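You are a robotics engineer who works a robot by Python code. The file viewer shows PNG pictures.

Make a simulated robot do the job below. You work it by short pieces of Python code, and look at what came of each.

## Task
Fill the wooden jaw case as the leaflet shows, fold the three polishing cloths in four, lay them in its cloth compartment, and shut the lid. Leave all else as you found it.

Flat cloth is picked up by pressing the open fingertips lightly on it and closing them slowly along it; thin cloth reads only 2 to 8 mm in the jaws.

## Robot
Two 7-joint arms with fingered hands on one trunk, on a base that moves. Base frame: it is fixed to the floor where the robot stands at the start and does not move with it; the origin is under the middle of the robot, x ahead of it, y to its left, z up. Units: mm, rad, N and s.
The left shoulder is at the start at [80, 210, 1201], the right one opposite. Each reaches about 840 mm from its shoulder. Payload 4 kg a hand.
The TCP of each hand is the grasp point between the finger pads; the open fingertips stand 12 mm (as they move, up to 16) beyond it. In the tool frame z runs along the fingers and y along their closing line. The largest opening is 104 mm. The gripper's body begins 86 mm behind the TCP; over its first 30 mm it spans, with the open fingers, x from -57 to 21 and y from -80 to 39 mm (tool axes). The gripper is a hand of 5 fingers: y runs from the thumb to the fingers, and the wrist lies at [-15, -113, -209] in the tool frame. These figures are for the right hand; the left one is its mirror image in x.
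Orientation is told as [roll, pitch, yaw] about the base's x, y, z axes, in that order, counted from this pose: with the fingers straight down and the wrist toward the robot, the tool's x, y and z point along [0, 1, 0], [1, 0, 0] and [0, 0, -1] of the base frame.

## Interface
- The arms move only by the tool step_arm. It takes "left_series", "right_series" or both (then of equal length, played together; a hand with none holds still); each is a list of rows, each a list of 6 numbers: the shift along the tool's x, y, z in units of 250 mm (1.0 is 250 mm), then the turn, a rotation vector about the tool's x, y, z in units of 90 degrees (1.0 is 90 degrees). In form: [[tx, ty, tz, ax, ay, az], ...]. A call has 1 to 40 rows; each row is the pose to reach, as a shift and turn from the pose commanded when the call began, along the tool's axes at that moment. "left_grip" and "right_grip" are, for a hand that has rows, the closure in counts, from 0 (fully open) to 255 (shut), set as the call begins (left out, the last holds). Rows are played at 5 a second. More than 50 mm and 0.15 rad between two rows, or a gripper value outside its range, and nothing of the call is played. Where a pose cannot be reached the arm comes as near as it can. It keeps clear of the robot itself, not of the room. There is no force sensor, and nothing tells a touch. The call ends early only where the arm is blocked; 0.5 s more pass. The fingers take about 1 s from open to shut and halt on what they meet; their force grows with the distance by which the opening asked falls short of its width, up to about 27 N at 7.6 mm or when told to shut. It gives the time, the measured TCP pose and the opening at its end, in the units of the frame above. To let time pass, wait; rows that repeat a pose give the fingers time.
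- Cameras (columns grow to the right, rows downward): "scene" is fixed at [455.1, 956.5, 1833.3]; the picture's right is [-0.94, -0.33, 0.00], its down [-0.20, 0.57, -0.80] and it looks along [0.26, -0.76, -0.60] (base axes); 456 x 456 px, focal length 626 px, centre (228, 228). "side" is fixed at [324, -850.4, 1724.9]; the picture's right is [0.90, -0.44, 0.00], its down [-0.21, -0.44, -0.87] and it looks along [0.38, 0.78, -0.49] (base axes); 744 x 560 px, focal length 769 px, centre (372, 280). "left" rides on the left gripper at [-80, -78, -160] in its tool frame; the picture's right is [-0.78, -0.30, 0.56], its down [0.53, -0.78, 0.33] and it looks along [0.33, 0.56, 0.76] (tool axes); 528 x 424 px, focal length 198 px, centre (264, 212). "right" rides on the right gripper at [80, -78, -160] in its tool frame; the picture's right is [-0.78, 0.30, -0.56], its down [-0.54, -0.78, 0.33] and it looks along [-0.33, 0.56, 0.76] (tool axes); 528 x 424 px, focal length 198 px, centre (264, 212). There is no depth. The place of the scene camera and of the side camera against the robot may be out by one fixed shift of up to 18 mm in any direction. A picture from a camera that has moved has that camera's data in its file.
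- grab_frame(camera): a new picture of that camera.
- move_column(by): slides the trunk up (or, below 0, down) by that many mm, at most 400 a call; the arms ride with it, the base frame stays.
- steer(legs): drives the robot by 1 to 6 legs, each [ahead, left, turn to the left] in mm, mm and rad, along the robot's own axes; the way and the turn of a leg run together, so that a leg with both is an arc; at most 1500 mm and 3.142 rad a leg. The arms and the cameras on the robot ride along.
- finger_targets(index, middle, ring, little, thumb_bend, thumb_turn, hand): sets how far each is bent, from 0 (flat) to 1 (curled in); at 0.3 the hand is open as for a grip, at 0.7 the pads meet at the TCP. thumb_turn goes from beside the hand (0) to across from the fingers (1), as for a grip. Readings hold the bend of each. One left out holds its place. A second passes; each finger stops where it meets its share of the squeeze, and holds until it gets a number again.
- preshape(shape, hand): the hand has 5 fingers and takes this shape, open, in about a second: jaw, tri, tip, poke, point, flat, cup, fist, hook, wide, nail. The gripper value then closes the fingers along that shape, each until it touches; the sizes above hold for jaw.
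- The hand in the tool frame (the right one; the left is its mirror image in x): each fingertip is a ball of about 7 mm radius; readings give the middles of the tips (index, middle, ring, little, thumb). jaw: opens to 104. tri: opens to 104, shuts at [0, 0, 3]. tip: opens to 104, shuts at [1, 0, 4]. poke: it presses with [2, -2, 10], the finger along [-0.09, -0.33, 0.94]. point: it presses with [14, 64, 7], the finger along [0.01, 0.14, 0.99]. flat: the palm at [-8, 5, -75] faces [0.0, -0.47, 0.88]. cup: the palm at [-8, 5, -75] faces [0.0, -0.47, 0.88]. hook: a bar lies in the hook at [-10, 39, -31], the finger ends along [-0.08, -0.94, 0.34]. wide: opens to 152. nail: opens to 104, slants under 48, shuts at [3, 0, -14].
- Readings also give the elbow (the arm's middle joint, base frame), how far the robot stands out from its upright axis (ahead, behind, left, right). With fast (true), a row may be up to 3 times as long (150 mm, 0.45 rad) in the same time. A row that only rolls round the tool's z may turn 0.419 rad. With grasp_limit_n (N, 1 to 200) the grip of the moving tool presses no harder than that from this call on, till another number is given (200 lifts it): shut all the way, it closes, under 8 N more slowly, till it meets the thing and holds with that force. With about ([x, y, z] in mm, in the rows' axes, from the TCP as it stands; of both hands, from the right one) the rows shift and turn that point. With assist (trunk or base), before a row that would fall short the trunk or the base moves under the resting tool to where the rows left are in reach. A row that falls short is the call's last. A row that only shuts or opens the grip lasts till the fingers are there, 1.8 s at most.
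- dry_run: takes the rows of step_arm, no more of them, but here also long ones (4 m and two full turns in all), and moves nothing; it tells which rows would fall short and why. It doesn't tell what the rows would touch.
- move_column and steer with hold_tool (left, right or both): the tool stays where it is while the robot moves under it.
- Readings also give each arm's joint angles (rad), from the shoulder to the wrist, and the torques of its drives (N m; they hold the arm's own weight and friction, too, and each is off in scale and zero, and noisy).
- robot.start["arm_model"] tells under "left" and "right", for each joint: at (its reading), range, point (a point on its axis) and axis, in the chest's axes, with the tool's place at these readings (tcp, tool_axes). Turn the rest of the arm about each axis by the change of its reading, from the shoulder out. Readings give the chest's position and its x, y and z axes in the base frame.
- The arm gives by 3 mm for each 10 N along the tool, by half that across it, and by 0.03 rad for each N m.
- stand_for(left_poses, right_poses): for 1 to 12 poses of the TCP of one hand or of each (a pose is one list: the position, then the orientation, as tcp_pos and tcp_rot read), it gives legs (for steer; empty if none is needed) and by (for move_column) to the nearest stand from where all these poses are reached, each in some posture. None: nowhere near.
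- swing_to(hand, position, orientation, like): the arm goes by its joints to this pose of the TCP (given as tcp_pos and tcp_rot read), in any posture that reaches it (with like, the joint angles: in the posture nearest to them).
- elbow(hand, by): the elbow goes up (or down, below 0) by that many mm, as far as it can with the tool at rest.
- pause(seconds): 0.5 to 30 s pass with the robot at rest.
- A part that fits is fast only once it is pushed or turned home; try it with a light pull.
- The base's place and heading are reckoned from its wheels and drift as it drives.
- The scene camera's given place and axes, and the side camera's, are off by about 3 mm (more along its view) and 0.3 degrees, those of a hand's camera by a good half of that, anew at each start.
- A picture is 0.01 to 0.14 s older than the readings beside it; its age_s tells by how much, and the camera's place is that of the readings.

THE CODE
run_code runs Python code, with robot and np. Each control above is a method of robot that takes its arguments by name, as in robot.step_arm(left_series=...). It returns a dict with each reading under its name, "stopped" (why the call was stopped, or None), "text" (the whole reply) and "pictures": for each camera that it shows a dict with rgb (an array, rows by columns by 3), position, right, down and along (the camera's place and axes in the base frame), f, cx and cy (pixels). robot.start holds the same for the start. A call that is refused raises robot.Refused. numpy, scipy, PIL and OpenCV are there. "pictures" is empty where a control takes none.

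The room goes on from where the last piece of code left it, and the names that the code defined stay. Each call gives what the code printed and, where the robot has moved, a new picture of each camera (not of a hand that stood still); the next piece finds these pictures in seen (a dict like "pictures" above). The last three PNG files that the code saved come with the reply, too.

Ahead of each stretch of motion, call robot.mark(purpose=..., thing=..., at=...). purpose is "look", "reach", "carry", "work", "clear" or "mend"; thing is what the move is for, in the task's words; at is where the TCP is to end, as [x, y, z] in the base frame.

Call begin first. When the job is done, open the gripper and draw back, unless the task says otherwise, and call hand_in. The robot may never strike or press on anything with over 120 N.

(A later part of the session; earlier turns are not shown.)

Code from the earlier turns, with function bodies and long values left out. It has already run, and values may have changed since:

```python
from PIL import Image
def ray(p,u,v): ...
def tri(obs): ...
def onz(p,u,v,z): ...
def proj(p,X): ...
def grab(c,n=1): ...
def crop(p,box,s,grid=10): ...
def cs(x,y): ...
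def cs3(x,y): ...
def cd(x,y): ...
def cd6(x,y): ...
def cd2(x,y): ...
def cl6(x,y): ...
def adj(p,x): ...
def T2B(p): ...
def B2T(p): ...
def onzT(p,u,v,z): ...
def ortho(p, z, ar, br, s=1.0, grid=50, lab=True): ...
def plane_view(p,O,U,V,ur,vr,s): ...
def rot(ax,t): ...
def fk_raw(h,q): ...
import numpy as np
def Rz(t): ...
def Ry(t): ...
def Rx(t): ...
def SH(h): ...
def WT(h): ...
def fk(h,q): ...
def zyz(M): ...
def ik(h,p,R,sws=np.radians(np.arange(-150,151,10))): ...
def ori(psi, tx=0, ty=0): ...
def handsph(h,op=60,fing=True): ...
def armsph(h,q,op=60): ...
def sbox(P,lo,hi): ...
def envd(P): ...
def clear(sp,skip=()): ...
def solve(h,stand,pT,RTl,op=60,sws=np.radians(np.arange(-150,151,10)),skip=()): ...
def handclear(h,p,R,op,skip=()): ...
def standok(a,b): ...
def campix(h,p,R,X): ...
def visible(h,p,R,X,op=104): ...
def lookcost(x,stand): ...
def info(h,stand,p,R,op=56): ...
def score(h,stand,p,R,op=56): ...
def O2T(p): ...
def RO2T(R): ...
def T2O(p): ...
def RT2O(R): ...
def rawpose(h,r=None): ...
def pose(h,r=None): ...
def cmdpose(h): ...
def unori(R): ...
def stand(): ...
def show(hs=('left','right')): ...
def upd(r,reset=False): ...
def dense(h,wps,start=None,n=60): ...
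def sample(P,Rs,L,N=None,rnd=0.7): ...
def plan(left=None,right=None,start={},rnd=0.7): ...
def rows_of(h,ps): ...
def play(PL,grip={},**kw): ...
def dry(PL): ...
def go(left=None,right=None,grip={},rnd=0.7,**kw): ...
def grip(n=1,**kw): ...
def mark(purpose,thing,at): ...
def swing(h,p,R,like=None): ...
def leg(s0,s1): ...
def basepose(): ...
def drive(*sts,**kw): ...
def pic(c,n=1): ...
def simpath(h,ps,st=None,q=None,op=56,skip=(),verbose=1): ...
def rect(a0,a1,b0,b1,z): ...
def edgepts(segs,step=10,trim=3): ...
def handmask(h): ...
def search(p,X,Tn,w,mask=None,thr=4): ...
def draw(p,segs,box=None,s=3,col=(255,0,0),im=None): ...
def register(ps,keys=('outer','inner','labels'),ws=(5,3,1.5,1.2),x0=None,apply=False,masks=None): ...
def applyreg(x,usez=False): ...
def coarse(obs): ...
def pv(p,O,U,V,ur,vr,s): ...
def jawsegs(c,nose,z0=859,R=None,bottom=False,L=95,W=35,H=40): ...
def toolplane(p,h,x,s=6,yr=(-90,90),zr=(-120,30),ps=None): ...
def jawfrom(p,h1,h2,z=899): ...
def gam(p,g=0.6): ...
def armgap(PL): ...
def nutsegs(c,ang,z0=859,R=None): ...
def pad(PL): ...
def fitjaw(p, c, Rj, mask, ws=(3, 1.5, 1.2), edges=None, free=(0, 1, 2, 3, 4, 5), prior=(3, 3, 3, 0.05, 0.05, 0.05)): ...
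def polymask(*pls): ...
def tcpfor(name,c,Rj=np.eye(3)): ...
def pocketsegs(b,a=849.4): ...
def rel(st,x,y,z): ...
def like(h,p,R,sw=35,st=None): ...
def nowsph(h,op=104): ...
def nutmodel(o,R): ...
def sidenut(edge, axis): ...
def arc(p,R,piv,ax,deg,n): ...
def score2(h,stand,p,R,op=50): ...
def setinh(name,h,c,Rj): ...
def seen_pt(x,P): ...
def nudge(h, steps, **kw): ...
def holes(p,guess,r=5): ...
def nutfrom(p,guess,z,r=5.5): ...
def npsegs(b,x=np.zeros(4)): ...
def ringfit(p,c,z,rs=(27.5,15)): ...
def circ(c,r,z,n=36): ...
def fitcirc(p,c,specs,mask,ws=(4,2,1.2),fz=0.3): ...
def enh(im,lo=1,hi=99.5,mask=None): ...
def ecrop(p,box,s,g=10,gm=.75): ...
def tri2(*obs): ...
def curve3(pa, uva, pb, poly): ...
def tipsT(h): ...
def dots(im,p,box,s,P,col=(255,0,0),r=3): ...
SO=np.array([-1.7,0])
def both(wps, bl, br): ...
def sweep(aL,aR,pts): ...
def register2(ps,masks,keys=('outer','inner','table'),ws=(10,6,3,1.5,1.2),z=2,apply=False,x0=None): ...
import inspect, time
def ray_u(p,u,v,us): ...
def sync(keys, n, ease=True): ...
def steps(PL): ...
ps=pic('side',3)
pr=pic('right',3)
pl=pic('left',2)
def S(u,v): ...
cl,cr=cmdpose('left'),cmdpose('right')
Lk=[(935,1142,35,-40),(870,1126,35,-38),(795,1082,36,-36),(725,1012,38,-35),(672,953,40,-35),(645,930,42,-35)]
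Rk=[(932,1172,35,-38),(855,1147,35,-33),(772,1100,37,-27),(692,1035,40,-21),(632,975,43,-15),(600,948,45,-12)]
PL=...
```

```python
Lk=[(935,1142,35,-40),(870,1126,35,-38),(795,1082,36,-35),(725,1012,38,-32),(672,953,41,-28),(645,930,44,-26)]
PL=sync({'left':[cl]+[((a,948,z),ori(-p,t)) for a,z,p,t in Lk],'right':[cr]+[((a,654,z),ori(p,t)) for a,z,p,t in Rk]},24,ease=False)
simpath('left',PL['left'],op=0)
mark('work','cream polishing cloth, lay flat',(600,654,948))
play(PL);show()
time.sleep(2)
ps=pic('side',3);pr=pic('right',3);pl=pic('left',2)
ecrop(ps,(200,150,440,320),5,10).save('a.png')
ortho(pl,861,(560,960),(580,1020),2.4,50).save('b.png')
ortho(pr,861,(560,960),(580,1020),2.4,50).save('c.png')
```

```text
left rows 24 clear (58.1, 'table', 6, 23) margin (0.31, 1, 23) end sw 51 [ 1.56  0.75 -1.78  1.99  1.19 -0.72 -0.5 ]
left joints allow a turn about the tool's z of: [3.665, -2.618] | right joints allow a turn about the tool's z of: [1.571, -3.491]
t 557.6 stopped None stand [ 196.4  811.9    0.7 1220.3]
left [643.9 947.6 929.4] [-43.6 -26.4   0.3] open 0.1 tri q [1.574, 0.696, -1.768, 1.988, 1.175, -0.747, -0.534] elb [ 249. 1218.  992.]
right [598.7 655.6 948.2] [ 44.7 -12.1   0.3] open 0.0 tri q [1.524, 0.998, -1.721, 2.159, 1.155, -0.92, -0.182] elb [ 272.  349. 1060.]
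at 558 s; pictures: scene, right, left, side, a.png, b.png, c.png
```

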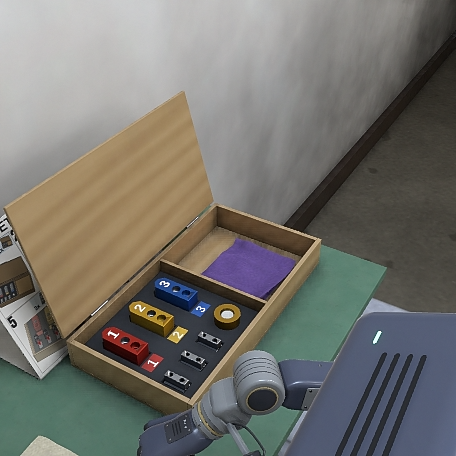

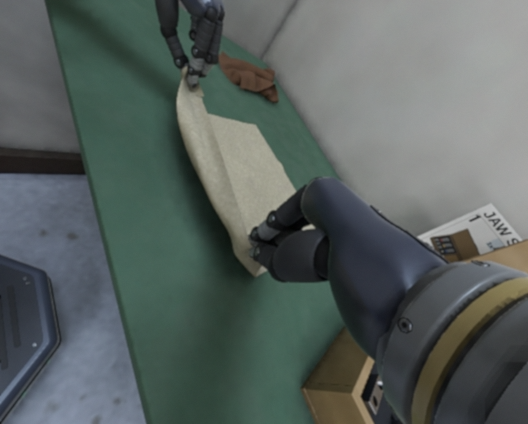

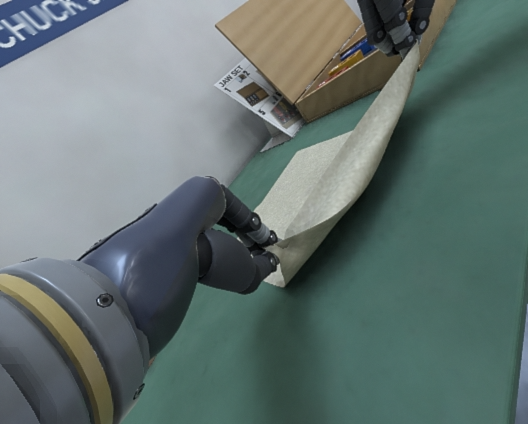

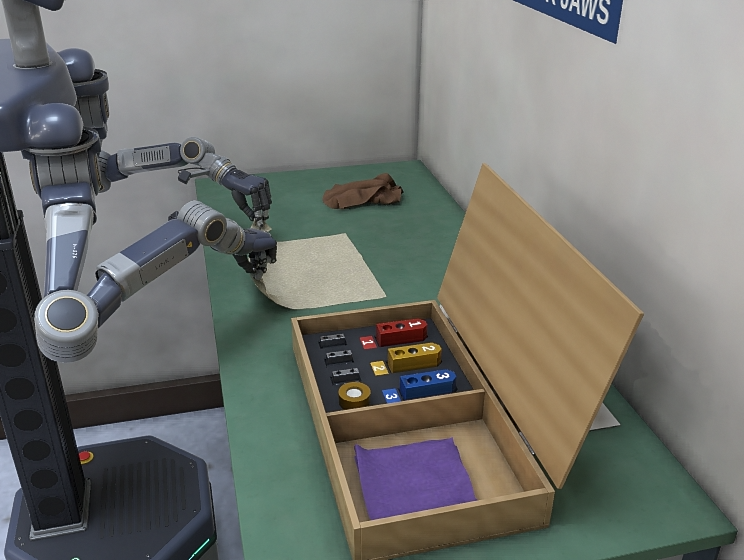

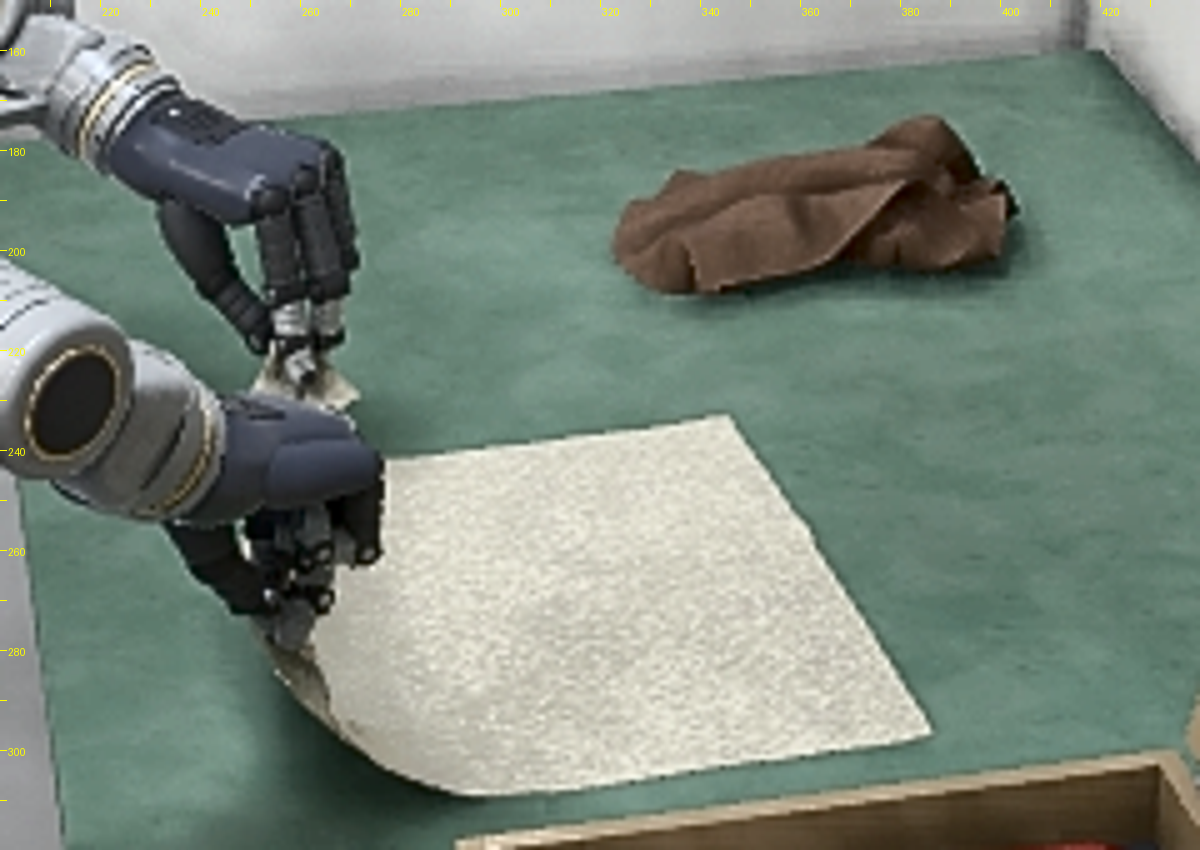

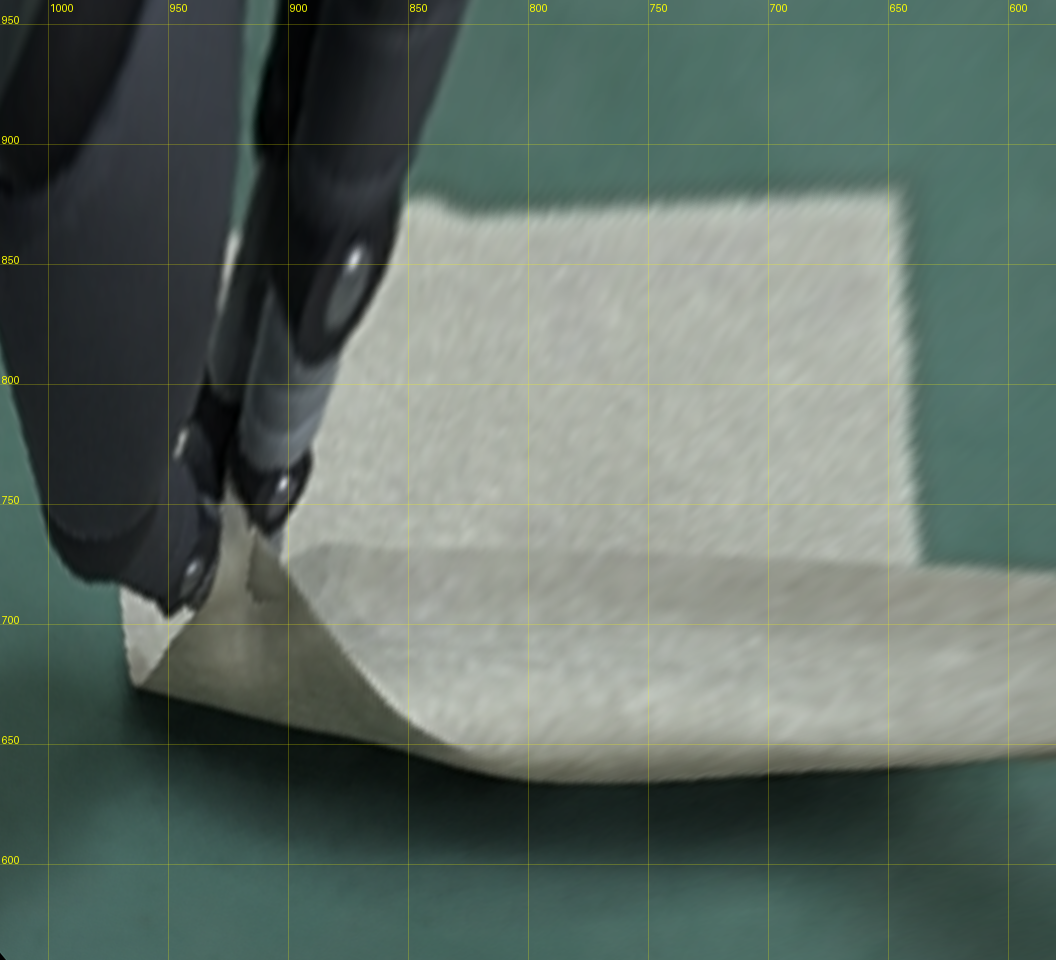

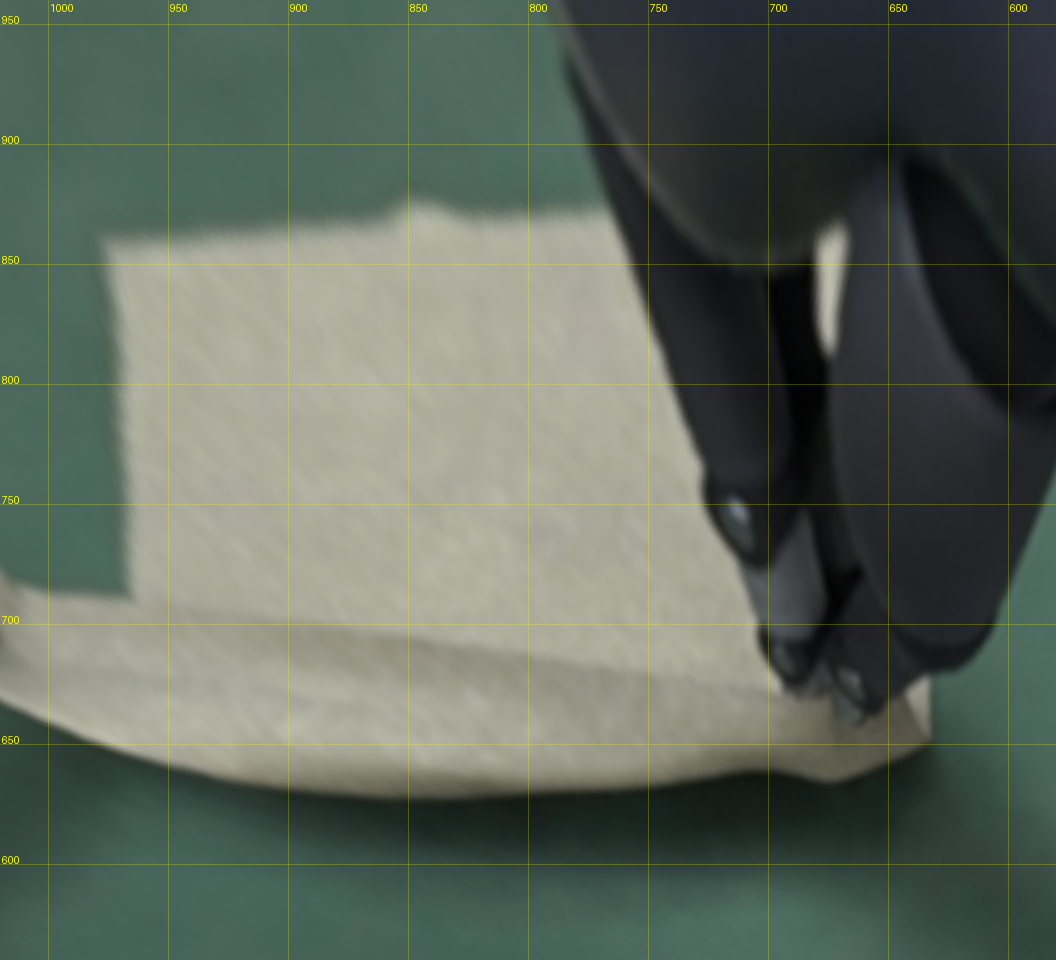

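```python
cl,cr=cmdpose('left'),cmdpose('right')
Lk=[(685,951,945,38,-30),(740,955,945,32,-35),(785,958,920,25,-40),(806,960,890,20,-42)]
Rk=[(668,658,975,42,-10),(758,661,978,38,-6),(830,664,938,34,-2),(864,665,882,30,2)]
PL=sync({'left':[cl]+[((a,b,z),ori(-p,t)) for a,b,z,p,t in Lk],'right':[cr]+[((a,b,z),ori(p,t)) for a,b,z,p,t in Rk]},16)
steps(PL);print([int(np.linalg.norm(a[0]-b[0])) for a,b in zip(PL['left'],PL['right'])])
for h in PL: simpath(h,PL[h],op=0)
print(armgap(PL))
mark('work','cream polishing cloth, first fold',(864,665,882))
play(PL);show()
time.sleep(1)
ps=pic('side',3);pr=pic('right',3);pl=pic('left',2)
ecrop(ps,(260,180,440,320),6,10).save('a.png')
ortho(pl,866,(660,920),(780,1020),4,20).save('b.png')
ortho(pr,866,(660,920),(600,1020),2.6,50).save('c.png')
```

```text
left max mm 17.8 max rad 0.047
right max mm 28.6 max rad 0.031
[297, 296, 295, 295, 294, 295, 295, 296, 296, 297, 297, 298, 298, 299, 300, 300]
left rows 16 clear (16.8, 'table', 6, 15) margin (0.32, 1, 0) end sw 33 [ 1.08  0.45 -1.4   1.5   0.71 -0.21 -0.27]
right rows 16 clear (11.8, 'table', 0, 15) margin (0.4, 1, 0) end sw 63 [ 0.48  1.14 -1.26  0.94  1.12 -0.95 -0.14]
[225, 225, 225, 225, 226, 227, 229, 232, 235, 237, 239, 240, 242, 243, 244, 241]
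left joints allow a turn about the tool's z of: [5.236, -0.175] | right joints allow a turn about the tool's z of: [1.92, -0.873]
t 561.3 stopped None stand [ 199.1  812.2    0.7 1219. ]
left [807.  961.5 890.5] [-19.6 -41.9   0.2] open 0.1 tri q [1.063, 0.405, -1.332, 1.508, 0.768, -0.243, -0.386] elb [ 310. 1134.  943.]
right [863.  667.3 883.3] [30.1  1.8  0.3] open 0.0 tri q [0.51, 1.201, -1.382, 0.97, 1.222, -0.897, -0.099] elb [ 510.  453. 1109.]
at 561 s; pictures: scene, right, left, side, a.png, b.png, c.png
```

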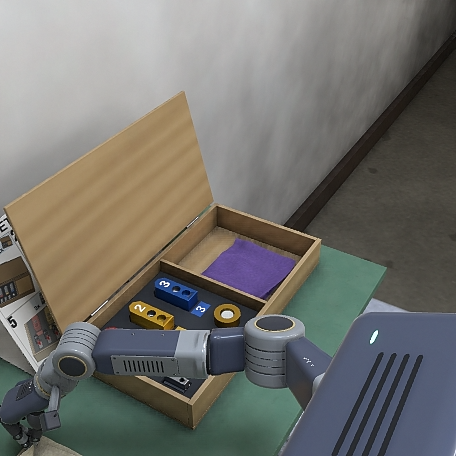

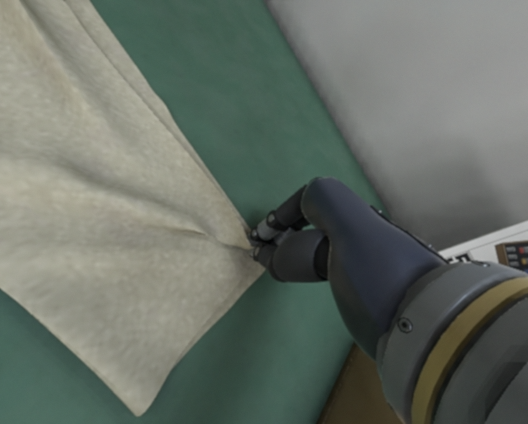

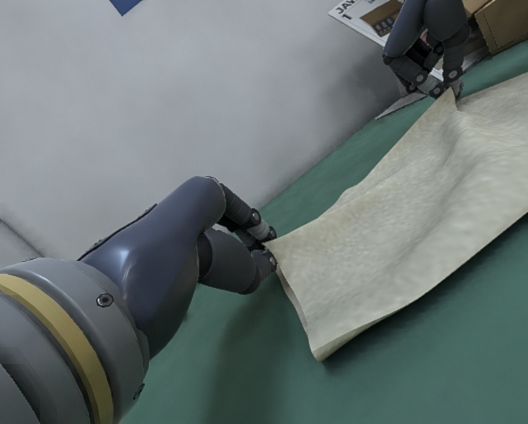

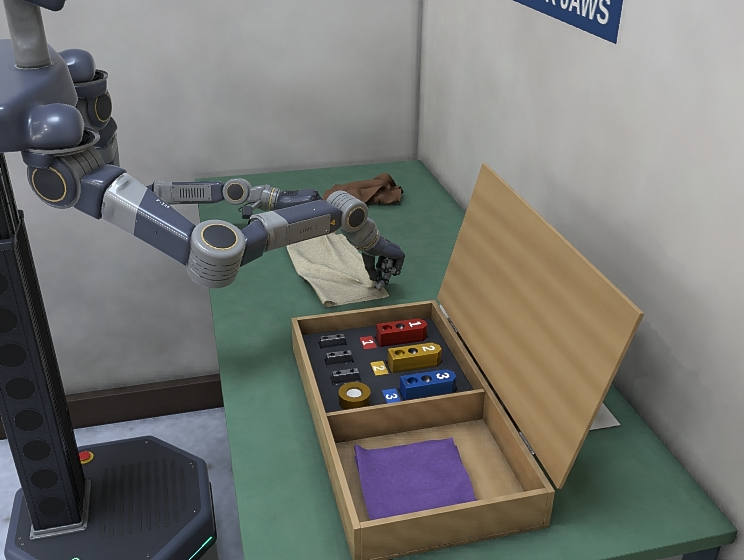

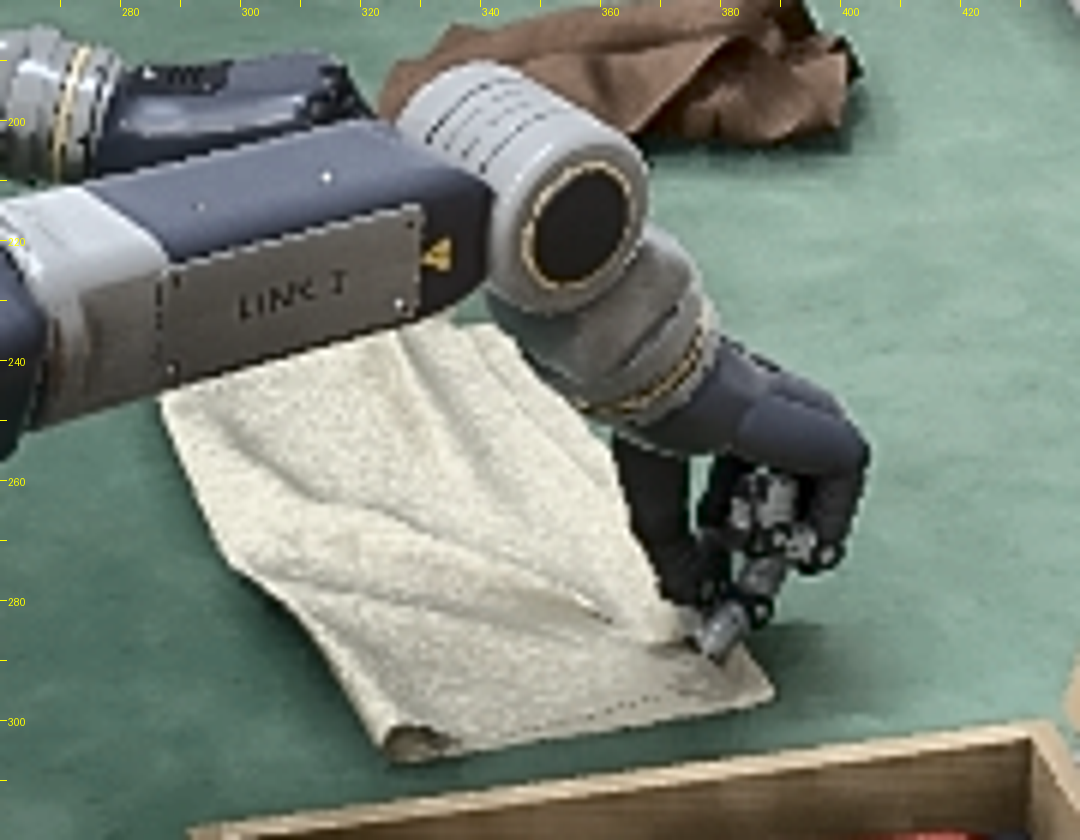

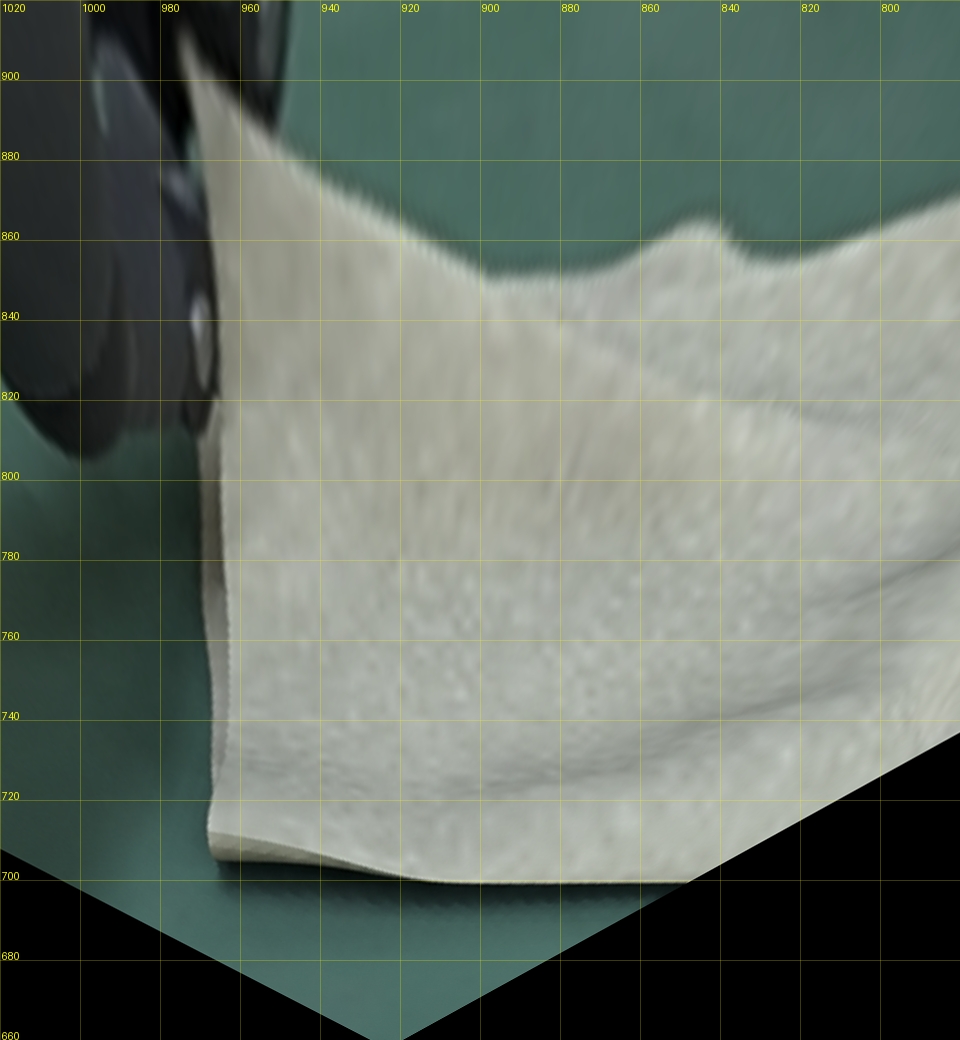

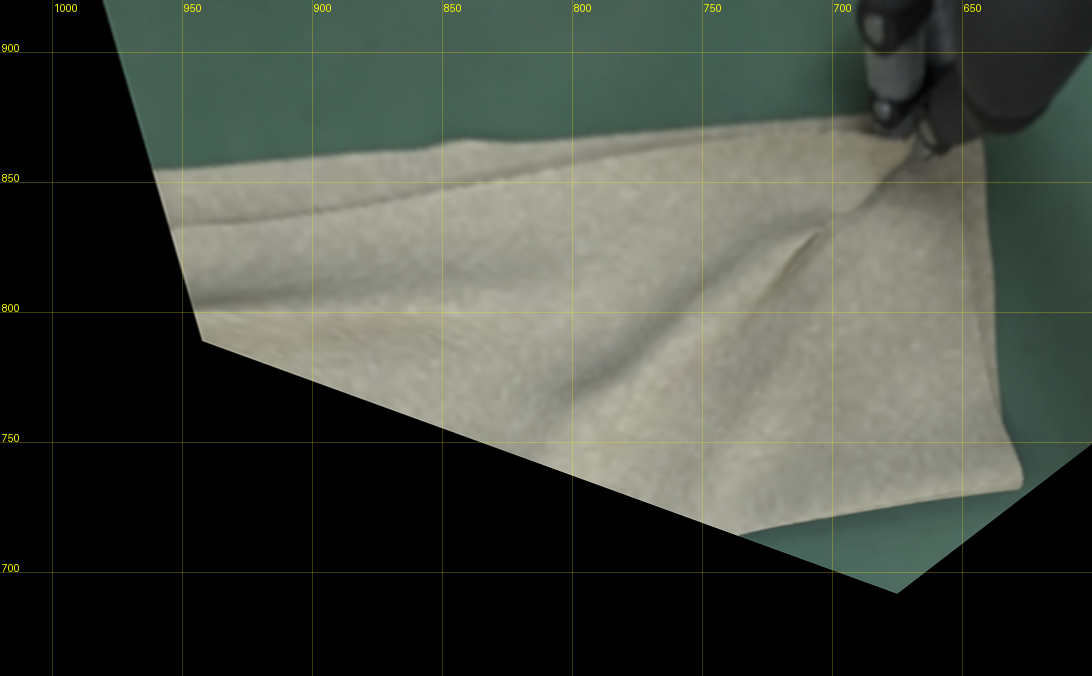

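```python
mark('clear','cream polishing cloth',(845,690,990))
cl,cr=cmdpose('left'),cmdpose('right')
PL=plan(left=[(cl[0]+[3,0,1],cl[1],.03),(cl[0]+[6,3,30],cl[1],.25),((820,950,1000),ori(-42,-20),.6)],
        right=[(cr[0]+[0,0,2],cr[1],.02),(cr[0]+[2,-3,32],cr[1],.25),((820,685,1000),ori(50,-8),.6)])
print(len(PL['left']),armgap(PL))
play(PL,{'left':170,'right':170});show()
time.sleep(1)
ps=pic('side',3);pr=pic('right',3);pl=pic('left',2)
ecrop(ps,(260,180,440,320),6,10).save('a.png')
ortho(pl,866,(660,920),(600,1020),2.6,50).save('b.png')
ortho(pr,866,(660,920),(600,1020),2.6,50).save('c.png')
```

```text
14 [241, 241, 241, 243, 245, 247, 242, 232, 224, 215, 206, 197, 189, 187]
left joints allow a turn about the tool's z of: [1.92, -3.491] | right joints allow a turn about the tool's z of: [2.967, -1.222]
t 565.5 stopped None stand [ 199.6  812.1    0.7 1221.7]
left [ 820.8  950.3 1000.8] [-41.6 -20.3   0.3] open 32.6 tri q [0.768, 1.049, -1.15, 1.424, 1.269, -0.89, -0.354] elb [ 442. 1217. 1066.]
right [ 819.5  687.5 1000.5] [50.1 -7.6  0.1] open 36.2 tri q [0.677, 1.264, -1.232, 1.264, 1.464, -1.054, -0.419] elb [ 486.  413. 1124.]
at 566 s; pictures: scene, right, left, side, a.png, b.png, c.png
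```

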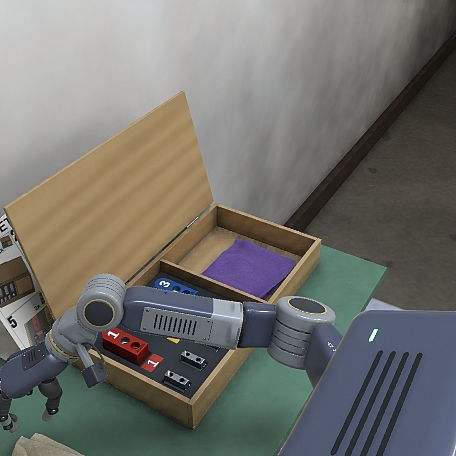

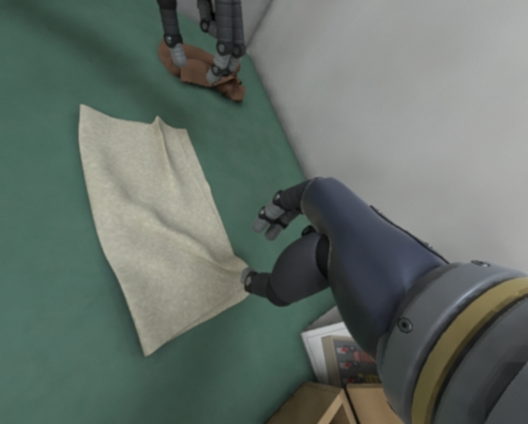

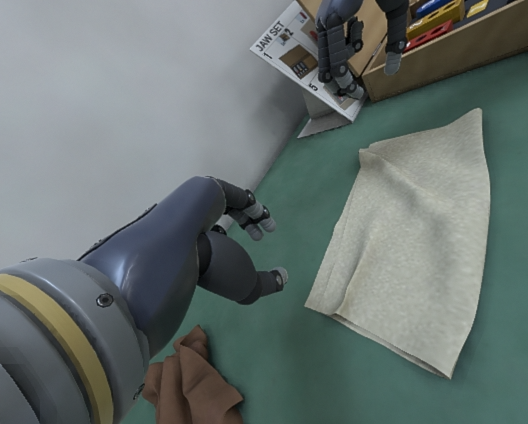

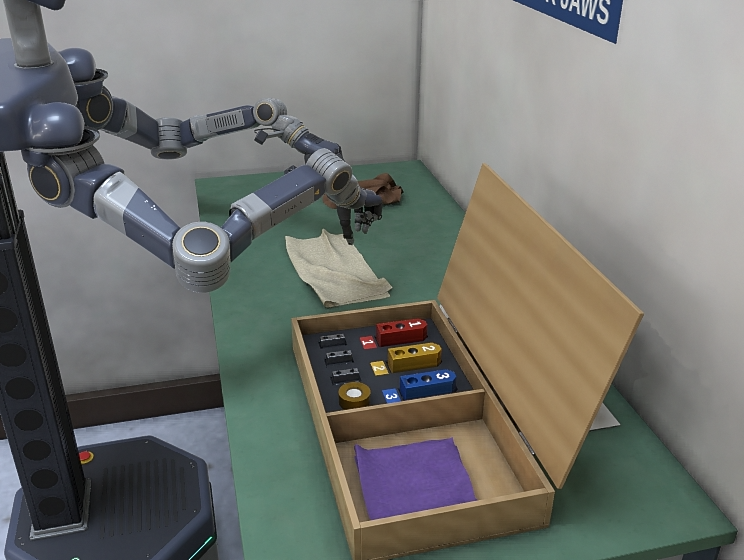

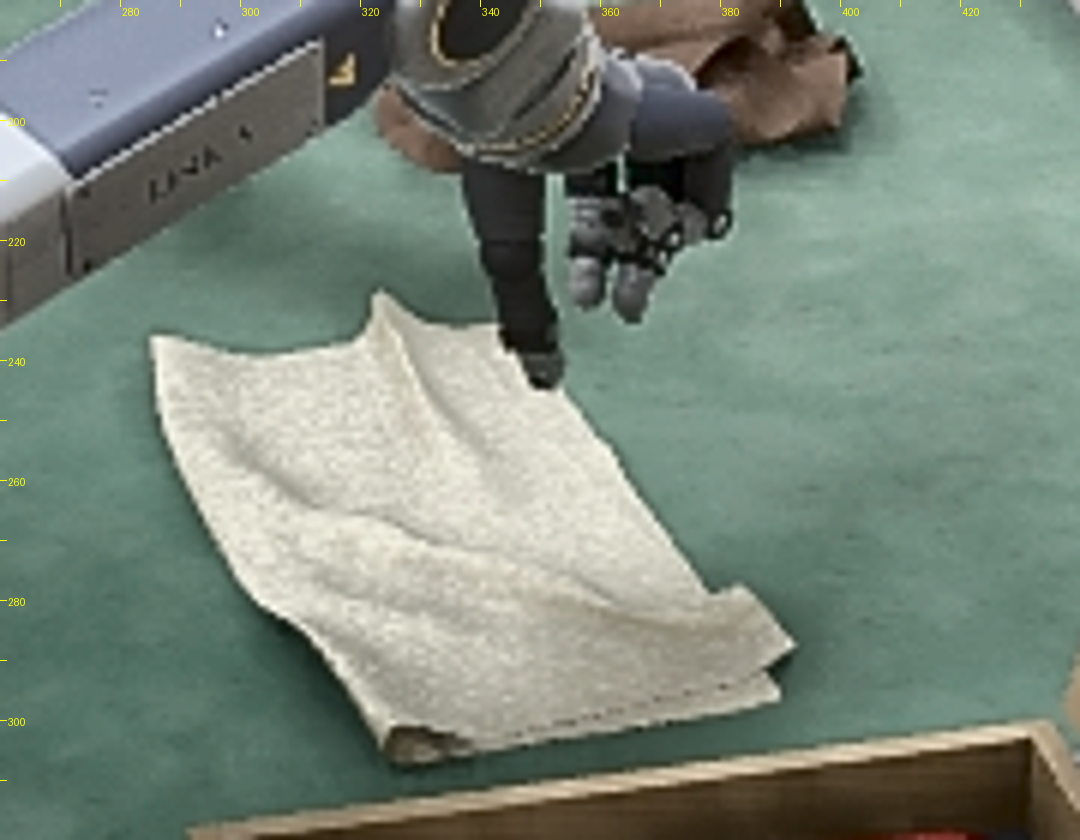

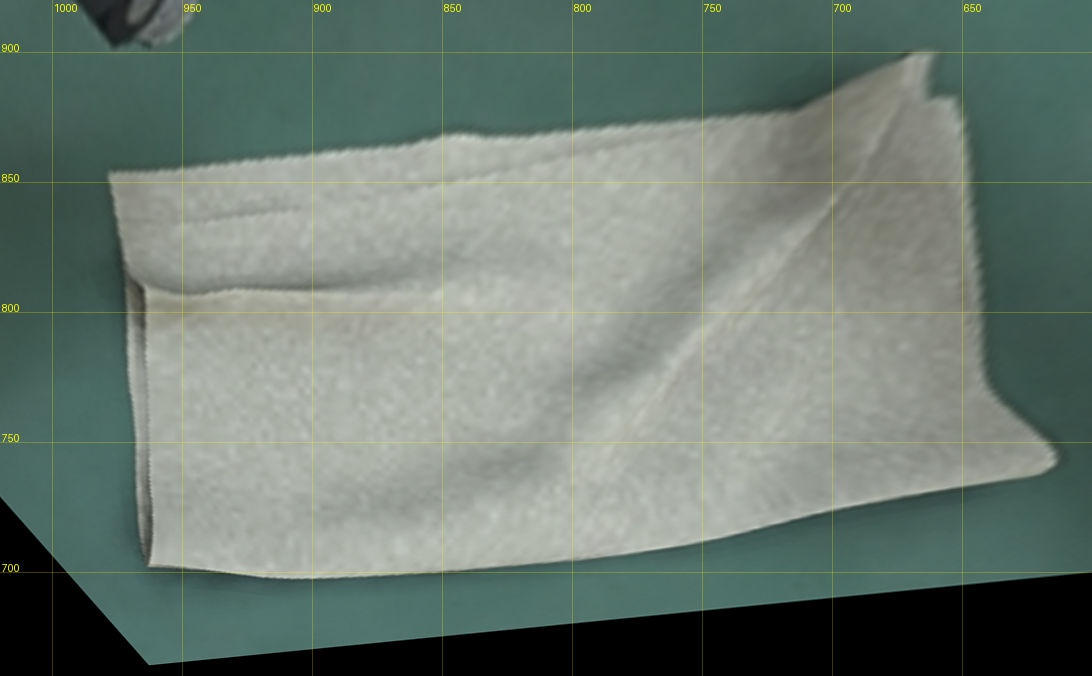

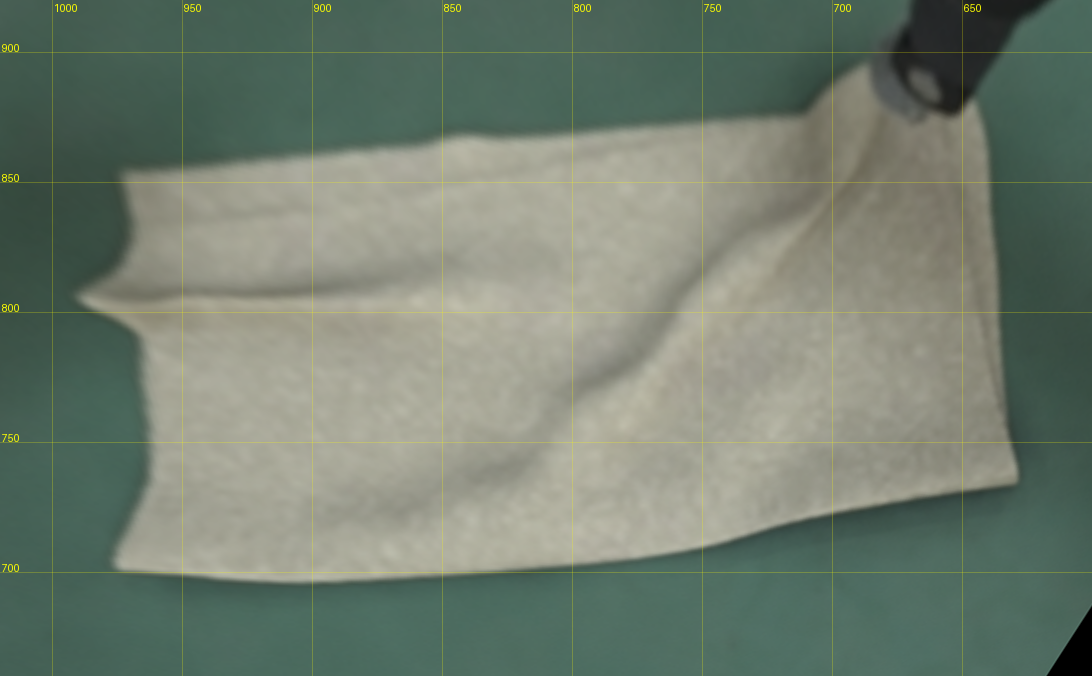

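```python
ps=pic('side',4);pr=pic('right',4);pl=pic('left',3)
def S(u,v): return (ps,u+SO[0],v+SO[1])
ecrop(pl,(290,240,400,360),10,10).save('a.png')
ecrop(pl,(330,110,430,220),10,10).save('b.png')
ecrop(ps,(350,260,410,310),16,10).save('c.png')
tri2((pl,334,315),S(323,228.5),(pr,158,116))
tri2((pl,366,149),S(392,287.5))
tri2((pl,360,149),S(384,277.5))
tri2((pl,481,108),S(327,301),(pr,145,356))
tri2((pl,450,379),S(285.5,236),(pr,81,104))
```

```text
[797.  967.8 884.9] miss [2.5, 3.7, 1.2]
[889.1 664.2 866.6] miss [2.6, 2.6]
[880.1 686.2 884.8] miss [2.2, 2.2]
[735.7 629.7 875.4] miss [1.0, 2.2, 3.1]
[700.2 964.  875.9] miss [1.2, 2.4, 1.4]
at 566 s; pictures: a.png, b.png, c.png
```

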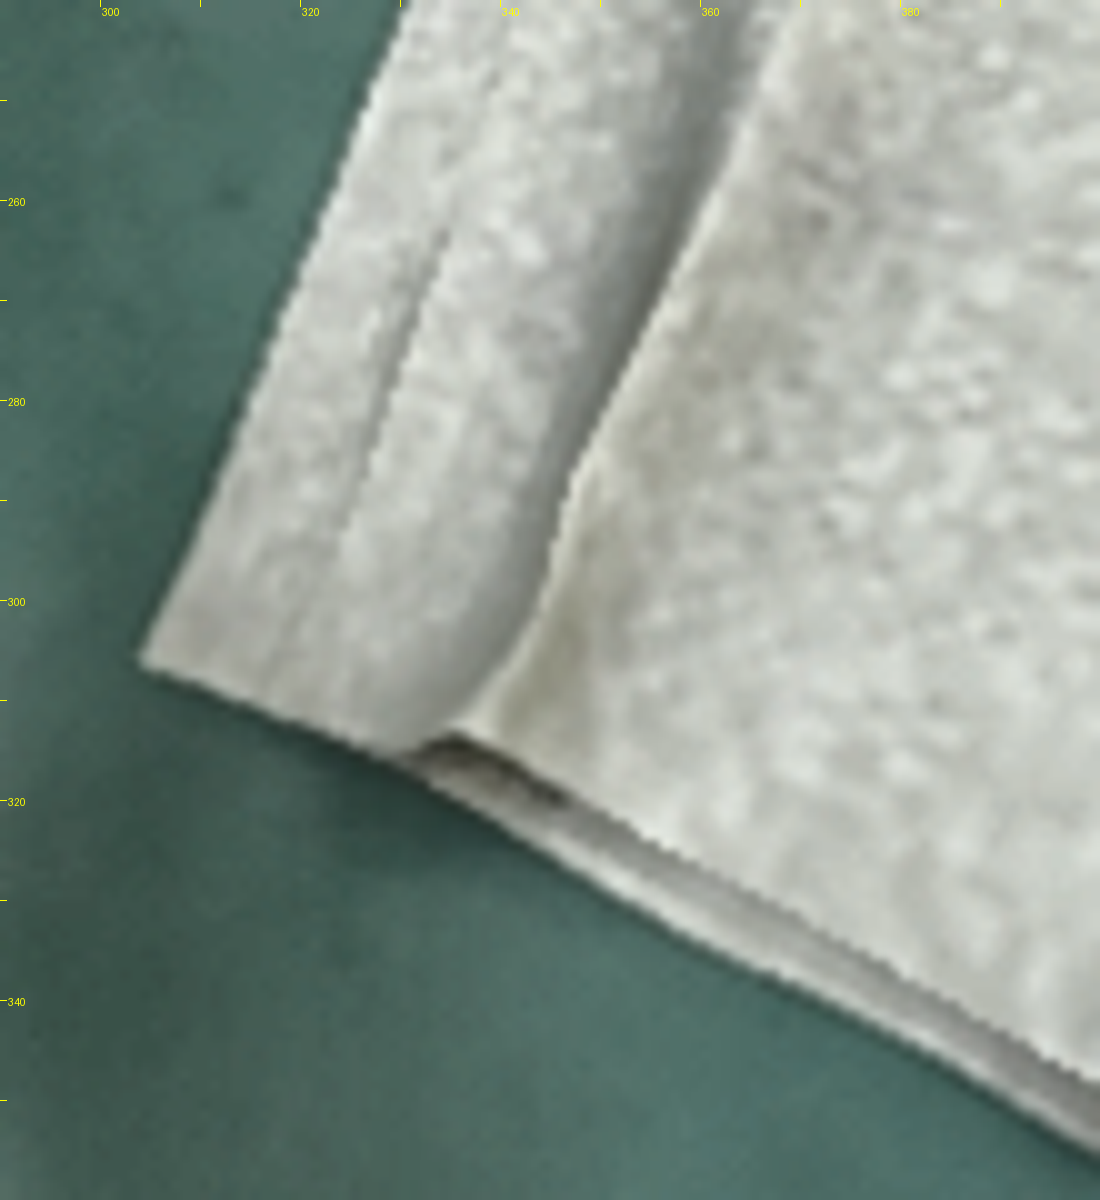

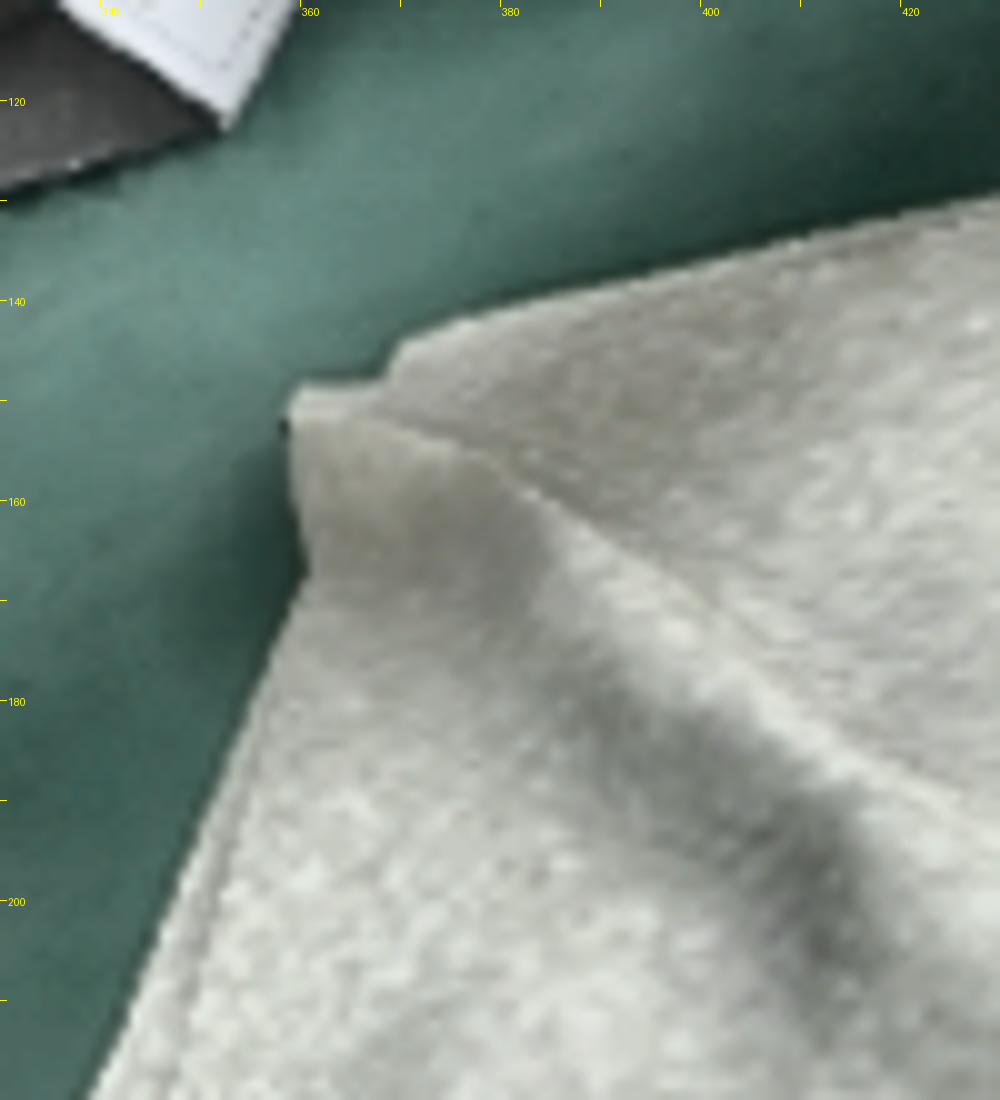

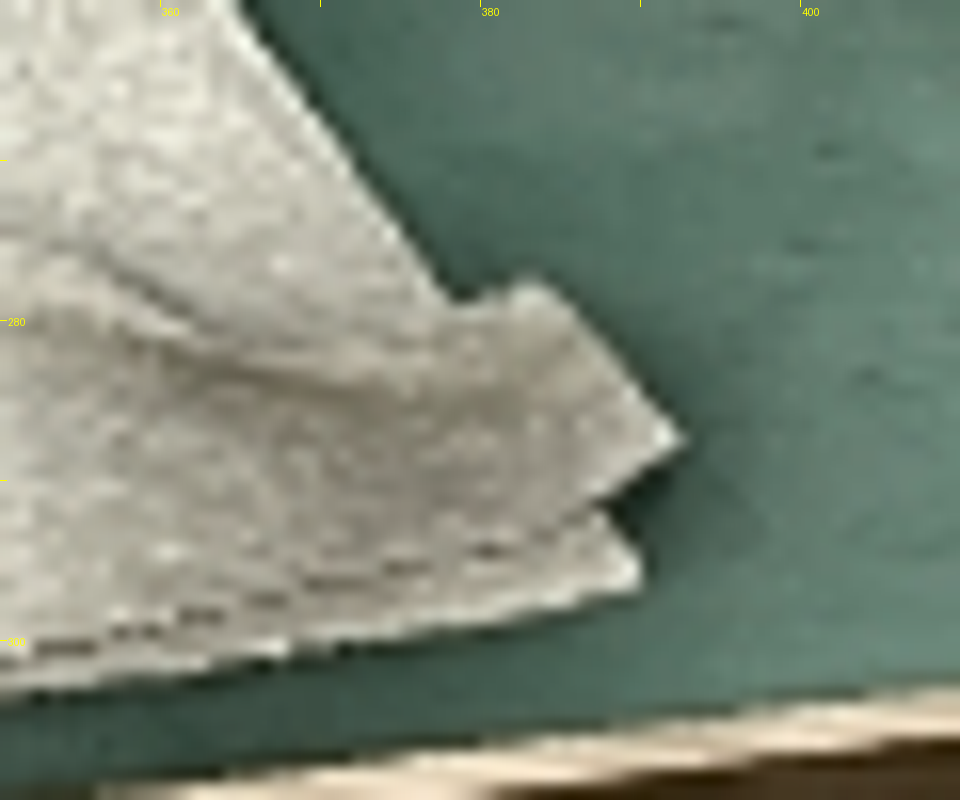

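```python
RL=ori(2,-1.5,0)
PL=plan(left=[((803,952,925),ori(-5,-3),.7),((798,951,893),RL,.3),((798,951,874.5),RL,.15)],
        right=[((745,745,975),ori(82,0),.45)])
print(len(PL['left']),armgap(PL))
for h in PL: simpath(h,PL[h],op=40)
mark('work','cream polishing cloth, smooth the crease',(798,951,875))
play(PL,{'left':160,'right':132});show();print(tipsT('left').round(1))
pl=pic('left',2);pr=pic('right',2)
ecrop(pl,(200,170,380,340),6,10).save('a.png')
Image.fromarray(gam(pr,.75)['rgb']).resize((1056,848),Image.BICUBIC).save('b.png')
```

```text
15 [185, 182, 179, 177, 176, 170, 147, 125, 108, 95, 82, 73, 66, 58, 55]
left rows 15 clear (4.8, 'table', 6, 14) margin (0.77, 6, 10) end sw 54 [ 0.56  0.91 -1.3   1.42  0.41 -1.19  0.81]
right rows 15 clear (105.0, 'table', 3, 14) margin (0.69, 6, 14) end sw 63 [ 0.53  1.24 -1.22  1.24  1.6  -1.32 -0.83]
left joints allow a turn about the tool's z of: [2.094, -1.92] | right joints allow a turn about the tool's z of: [3.665, -1.222]
t 569.0 stopped None stand [ 199.7  812.1    0.7 1219.4]
left [799.9 952.1 875.8] [ 2.2 -1.9  0.2] open 36.6 tri q [0.555, 0.92, -1.293, 1.414, 0.401, -1.199, 0.81] elb [ 461. 1166. 1034.]
right [743.9 744.8 974.8] [81.8 -0.   0.3] open 50.0 tri q [0.539, 1.267, -1.258, 1.237, 1.642, -1.302, -0.824] elb [ 514.  445. 1127.]
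[[826.5 943.6 872.1]
 [825.2 961.9 872.6]
 [789.6 976.6 931.6]
 [787.2 988.9 937.7]
 [772.8 951.8 871.7]]
at 569 s; pictures: scene, right, left, side, a.png, b.png
```

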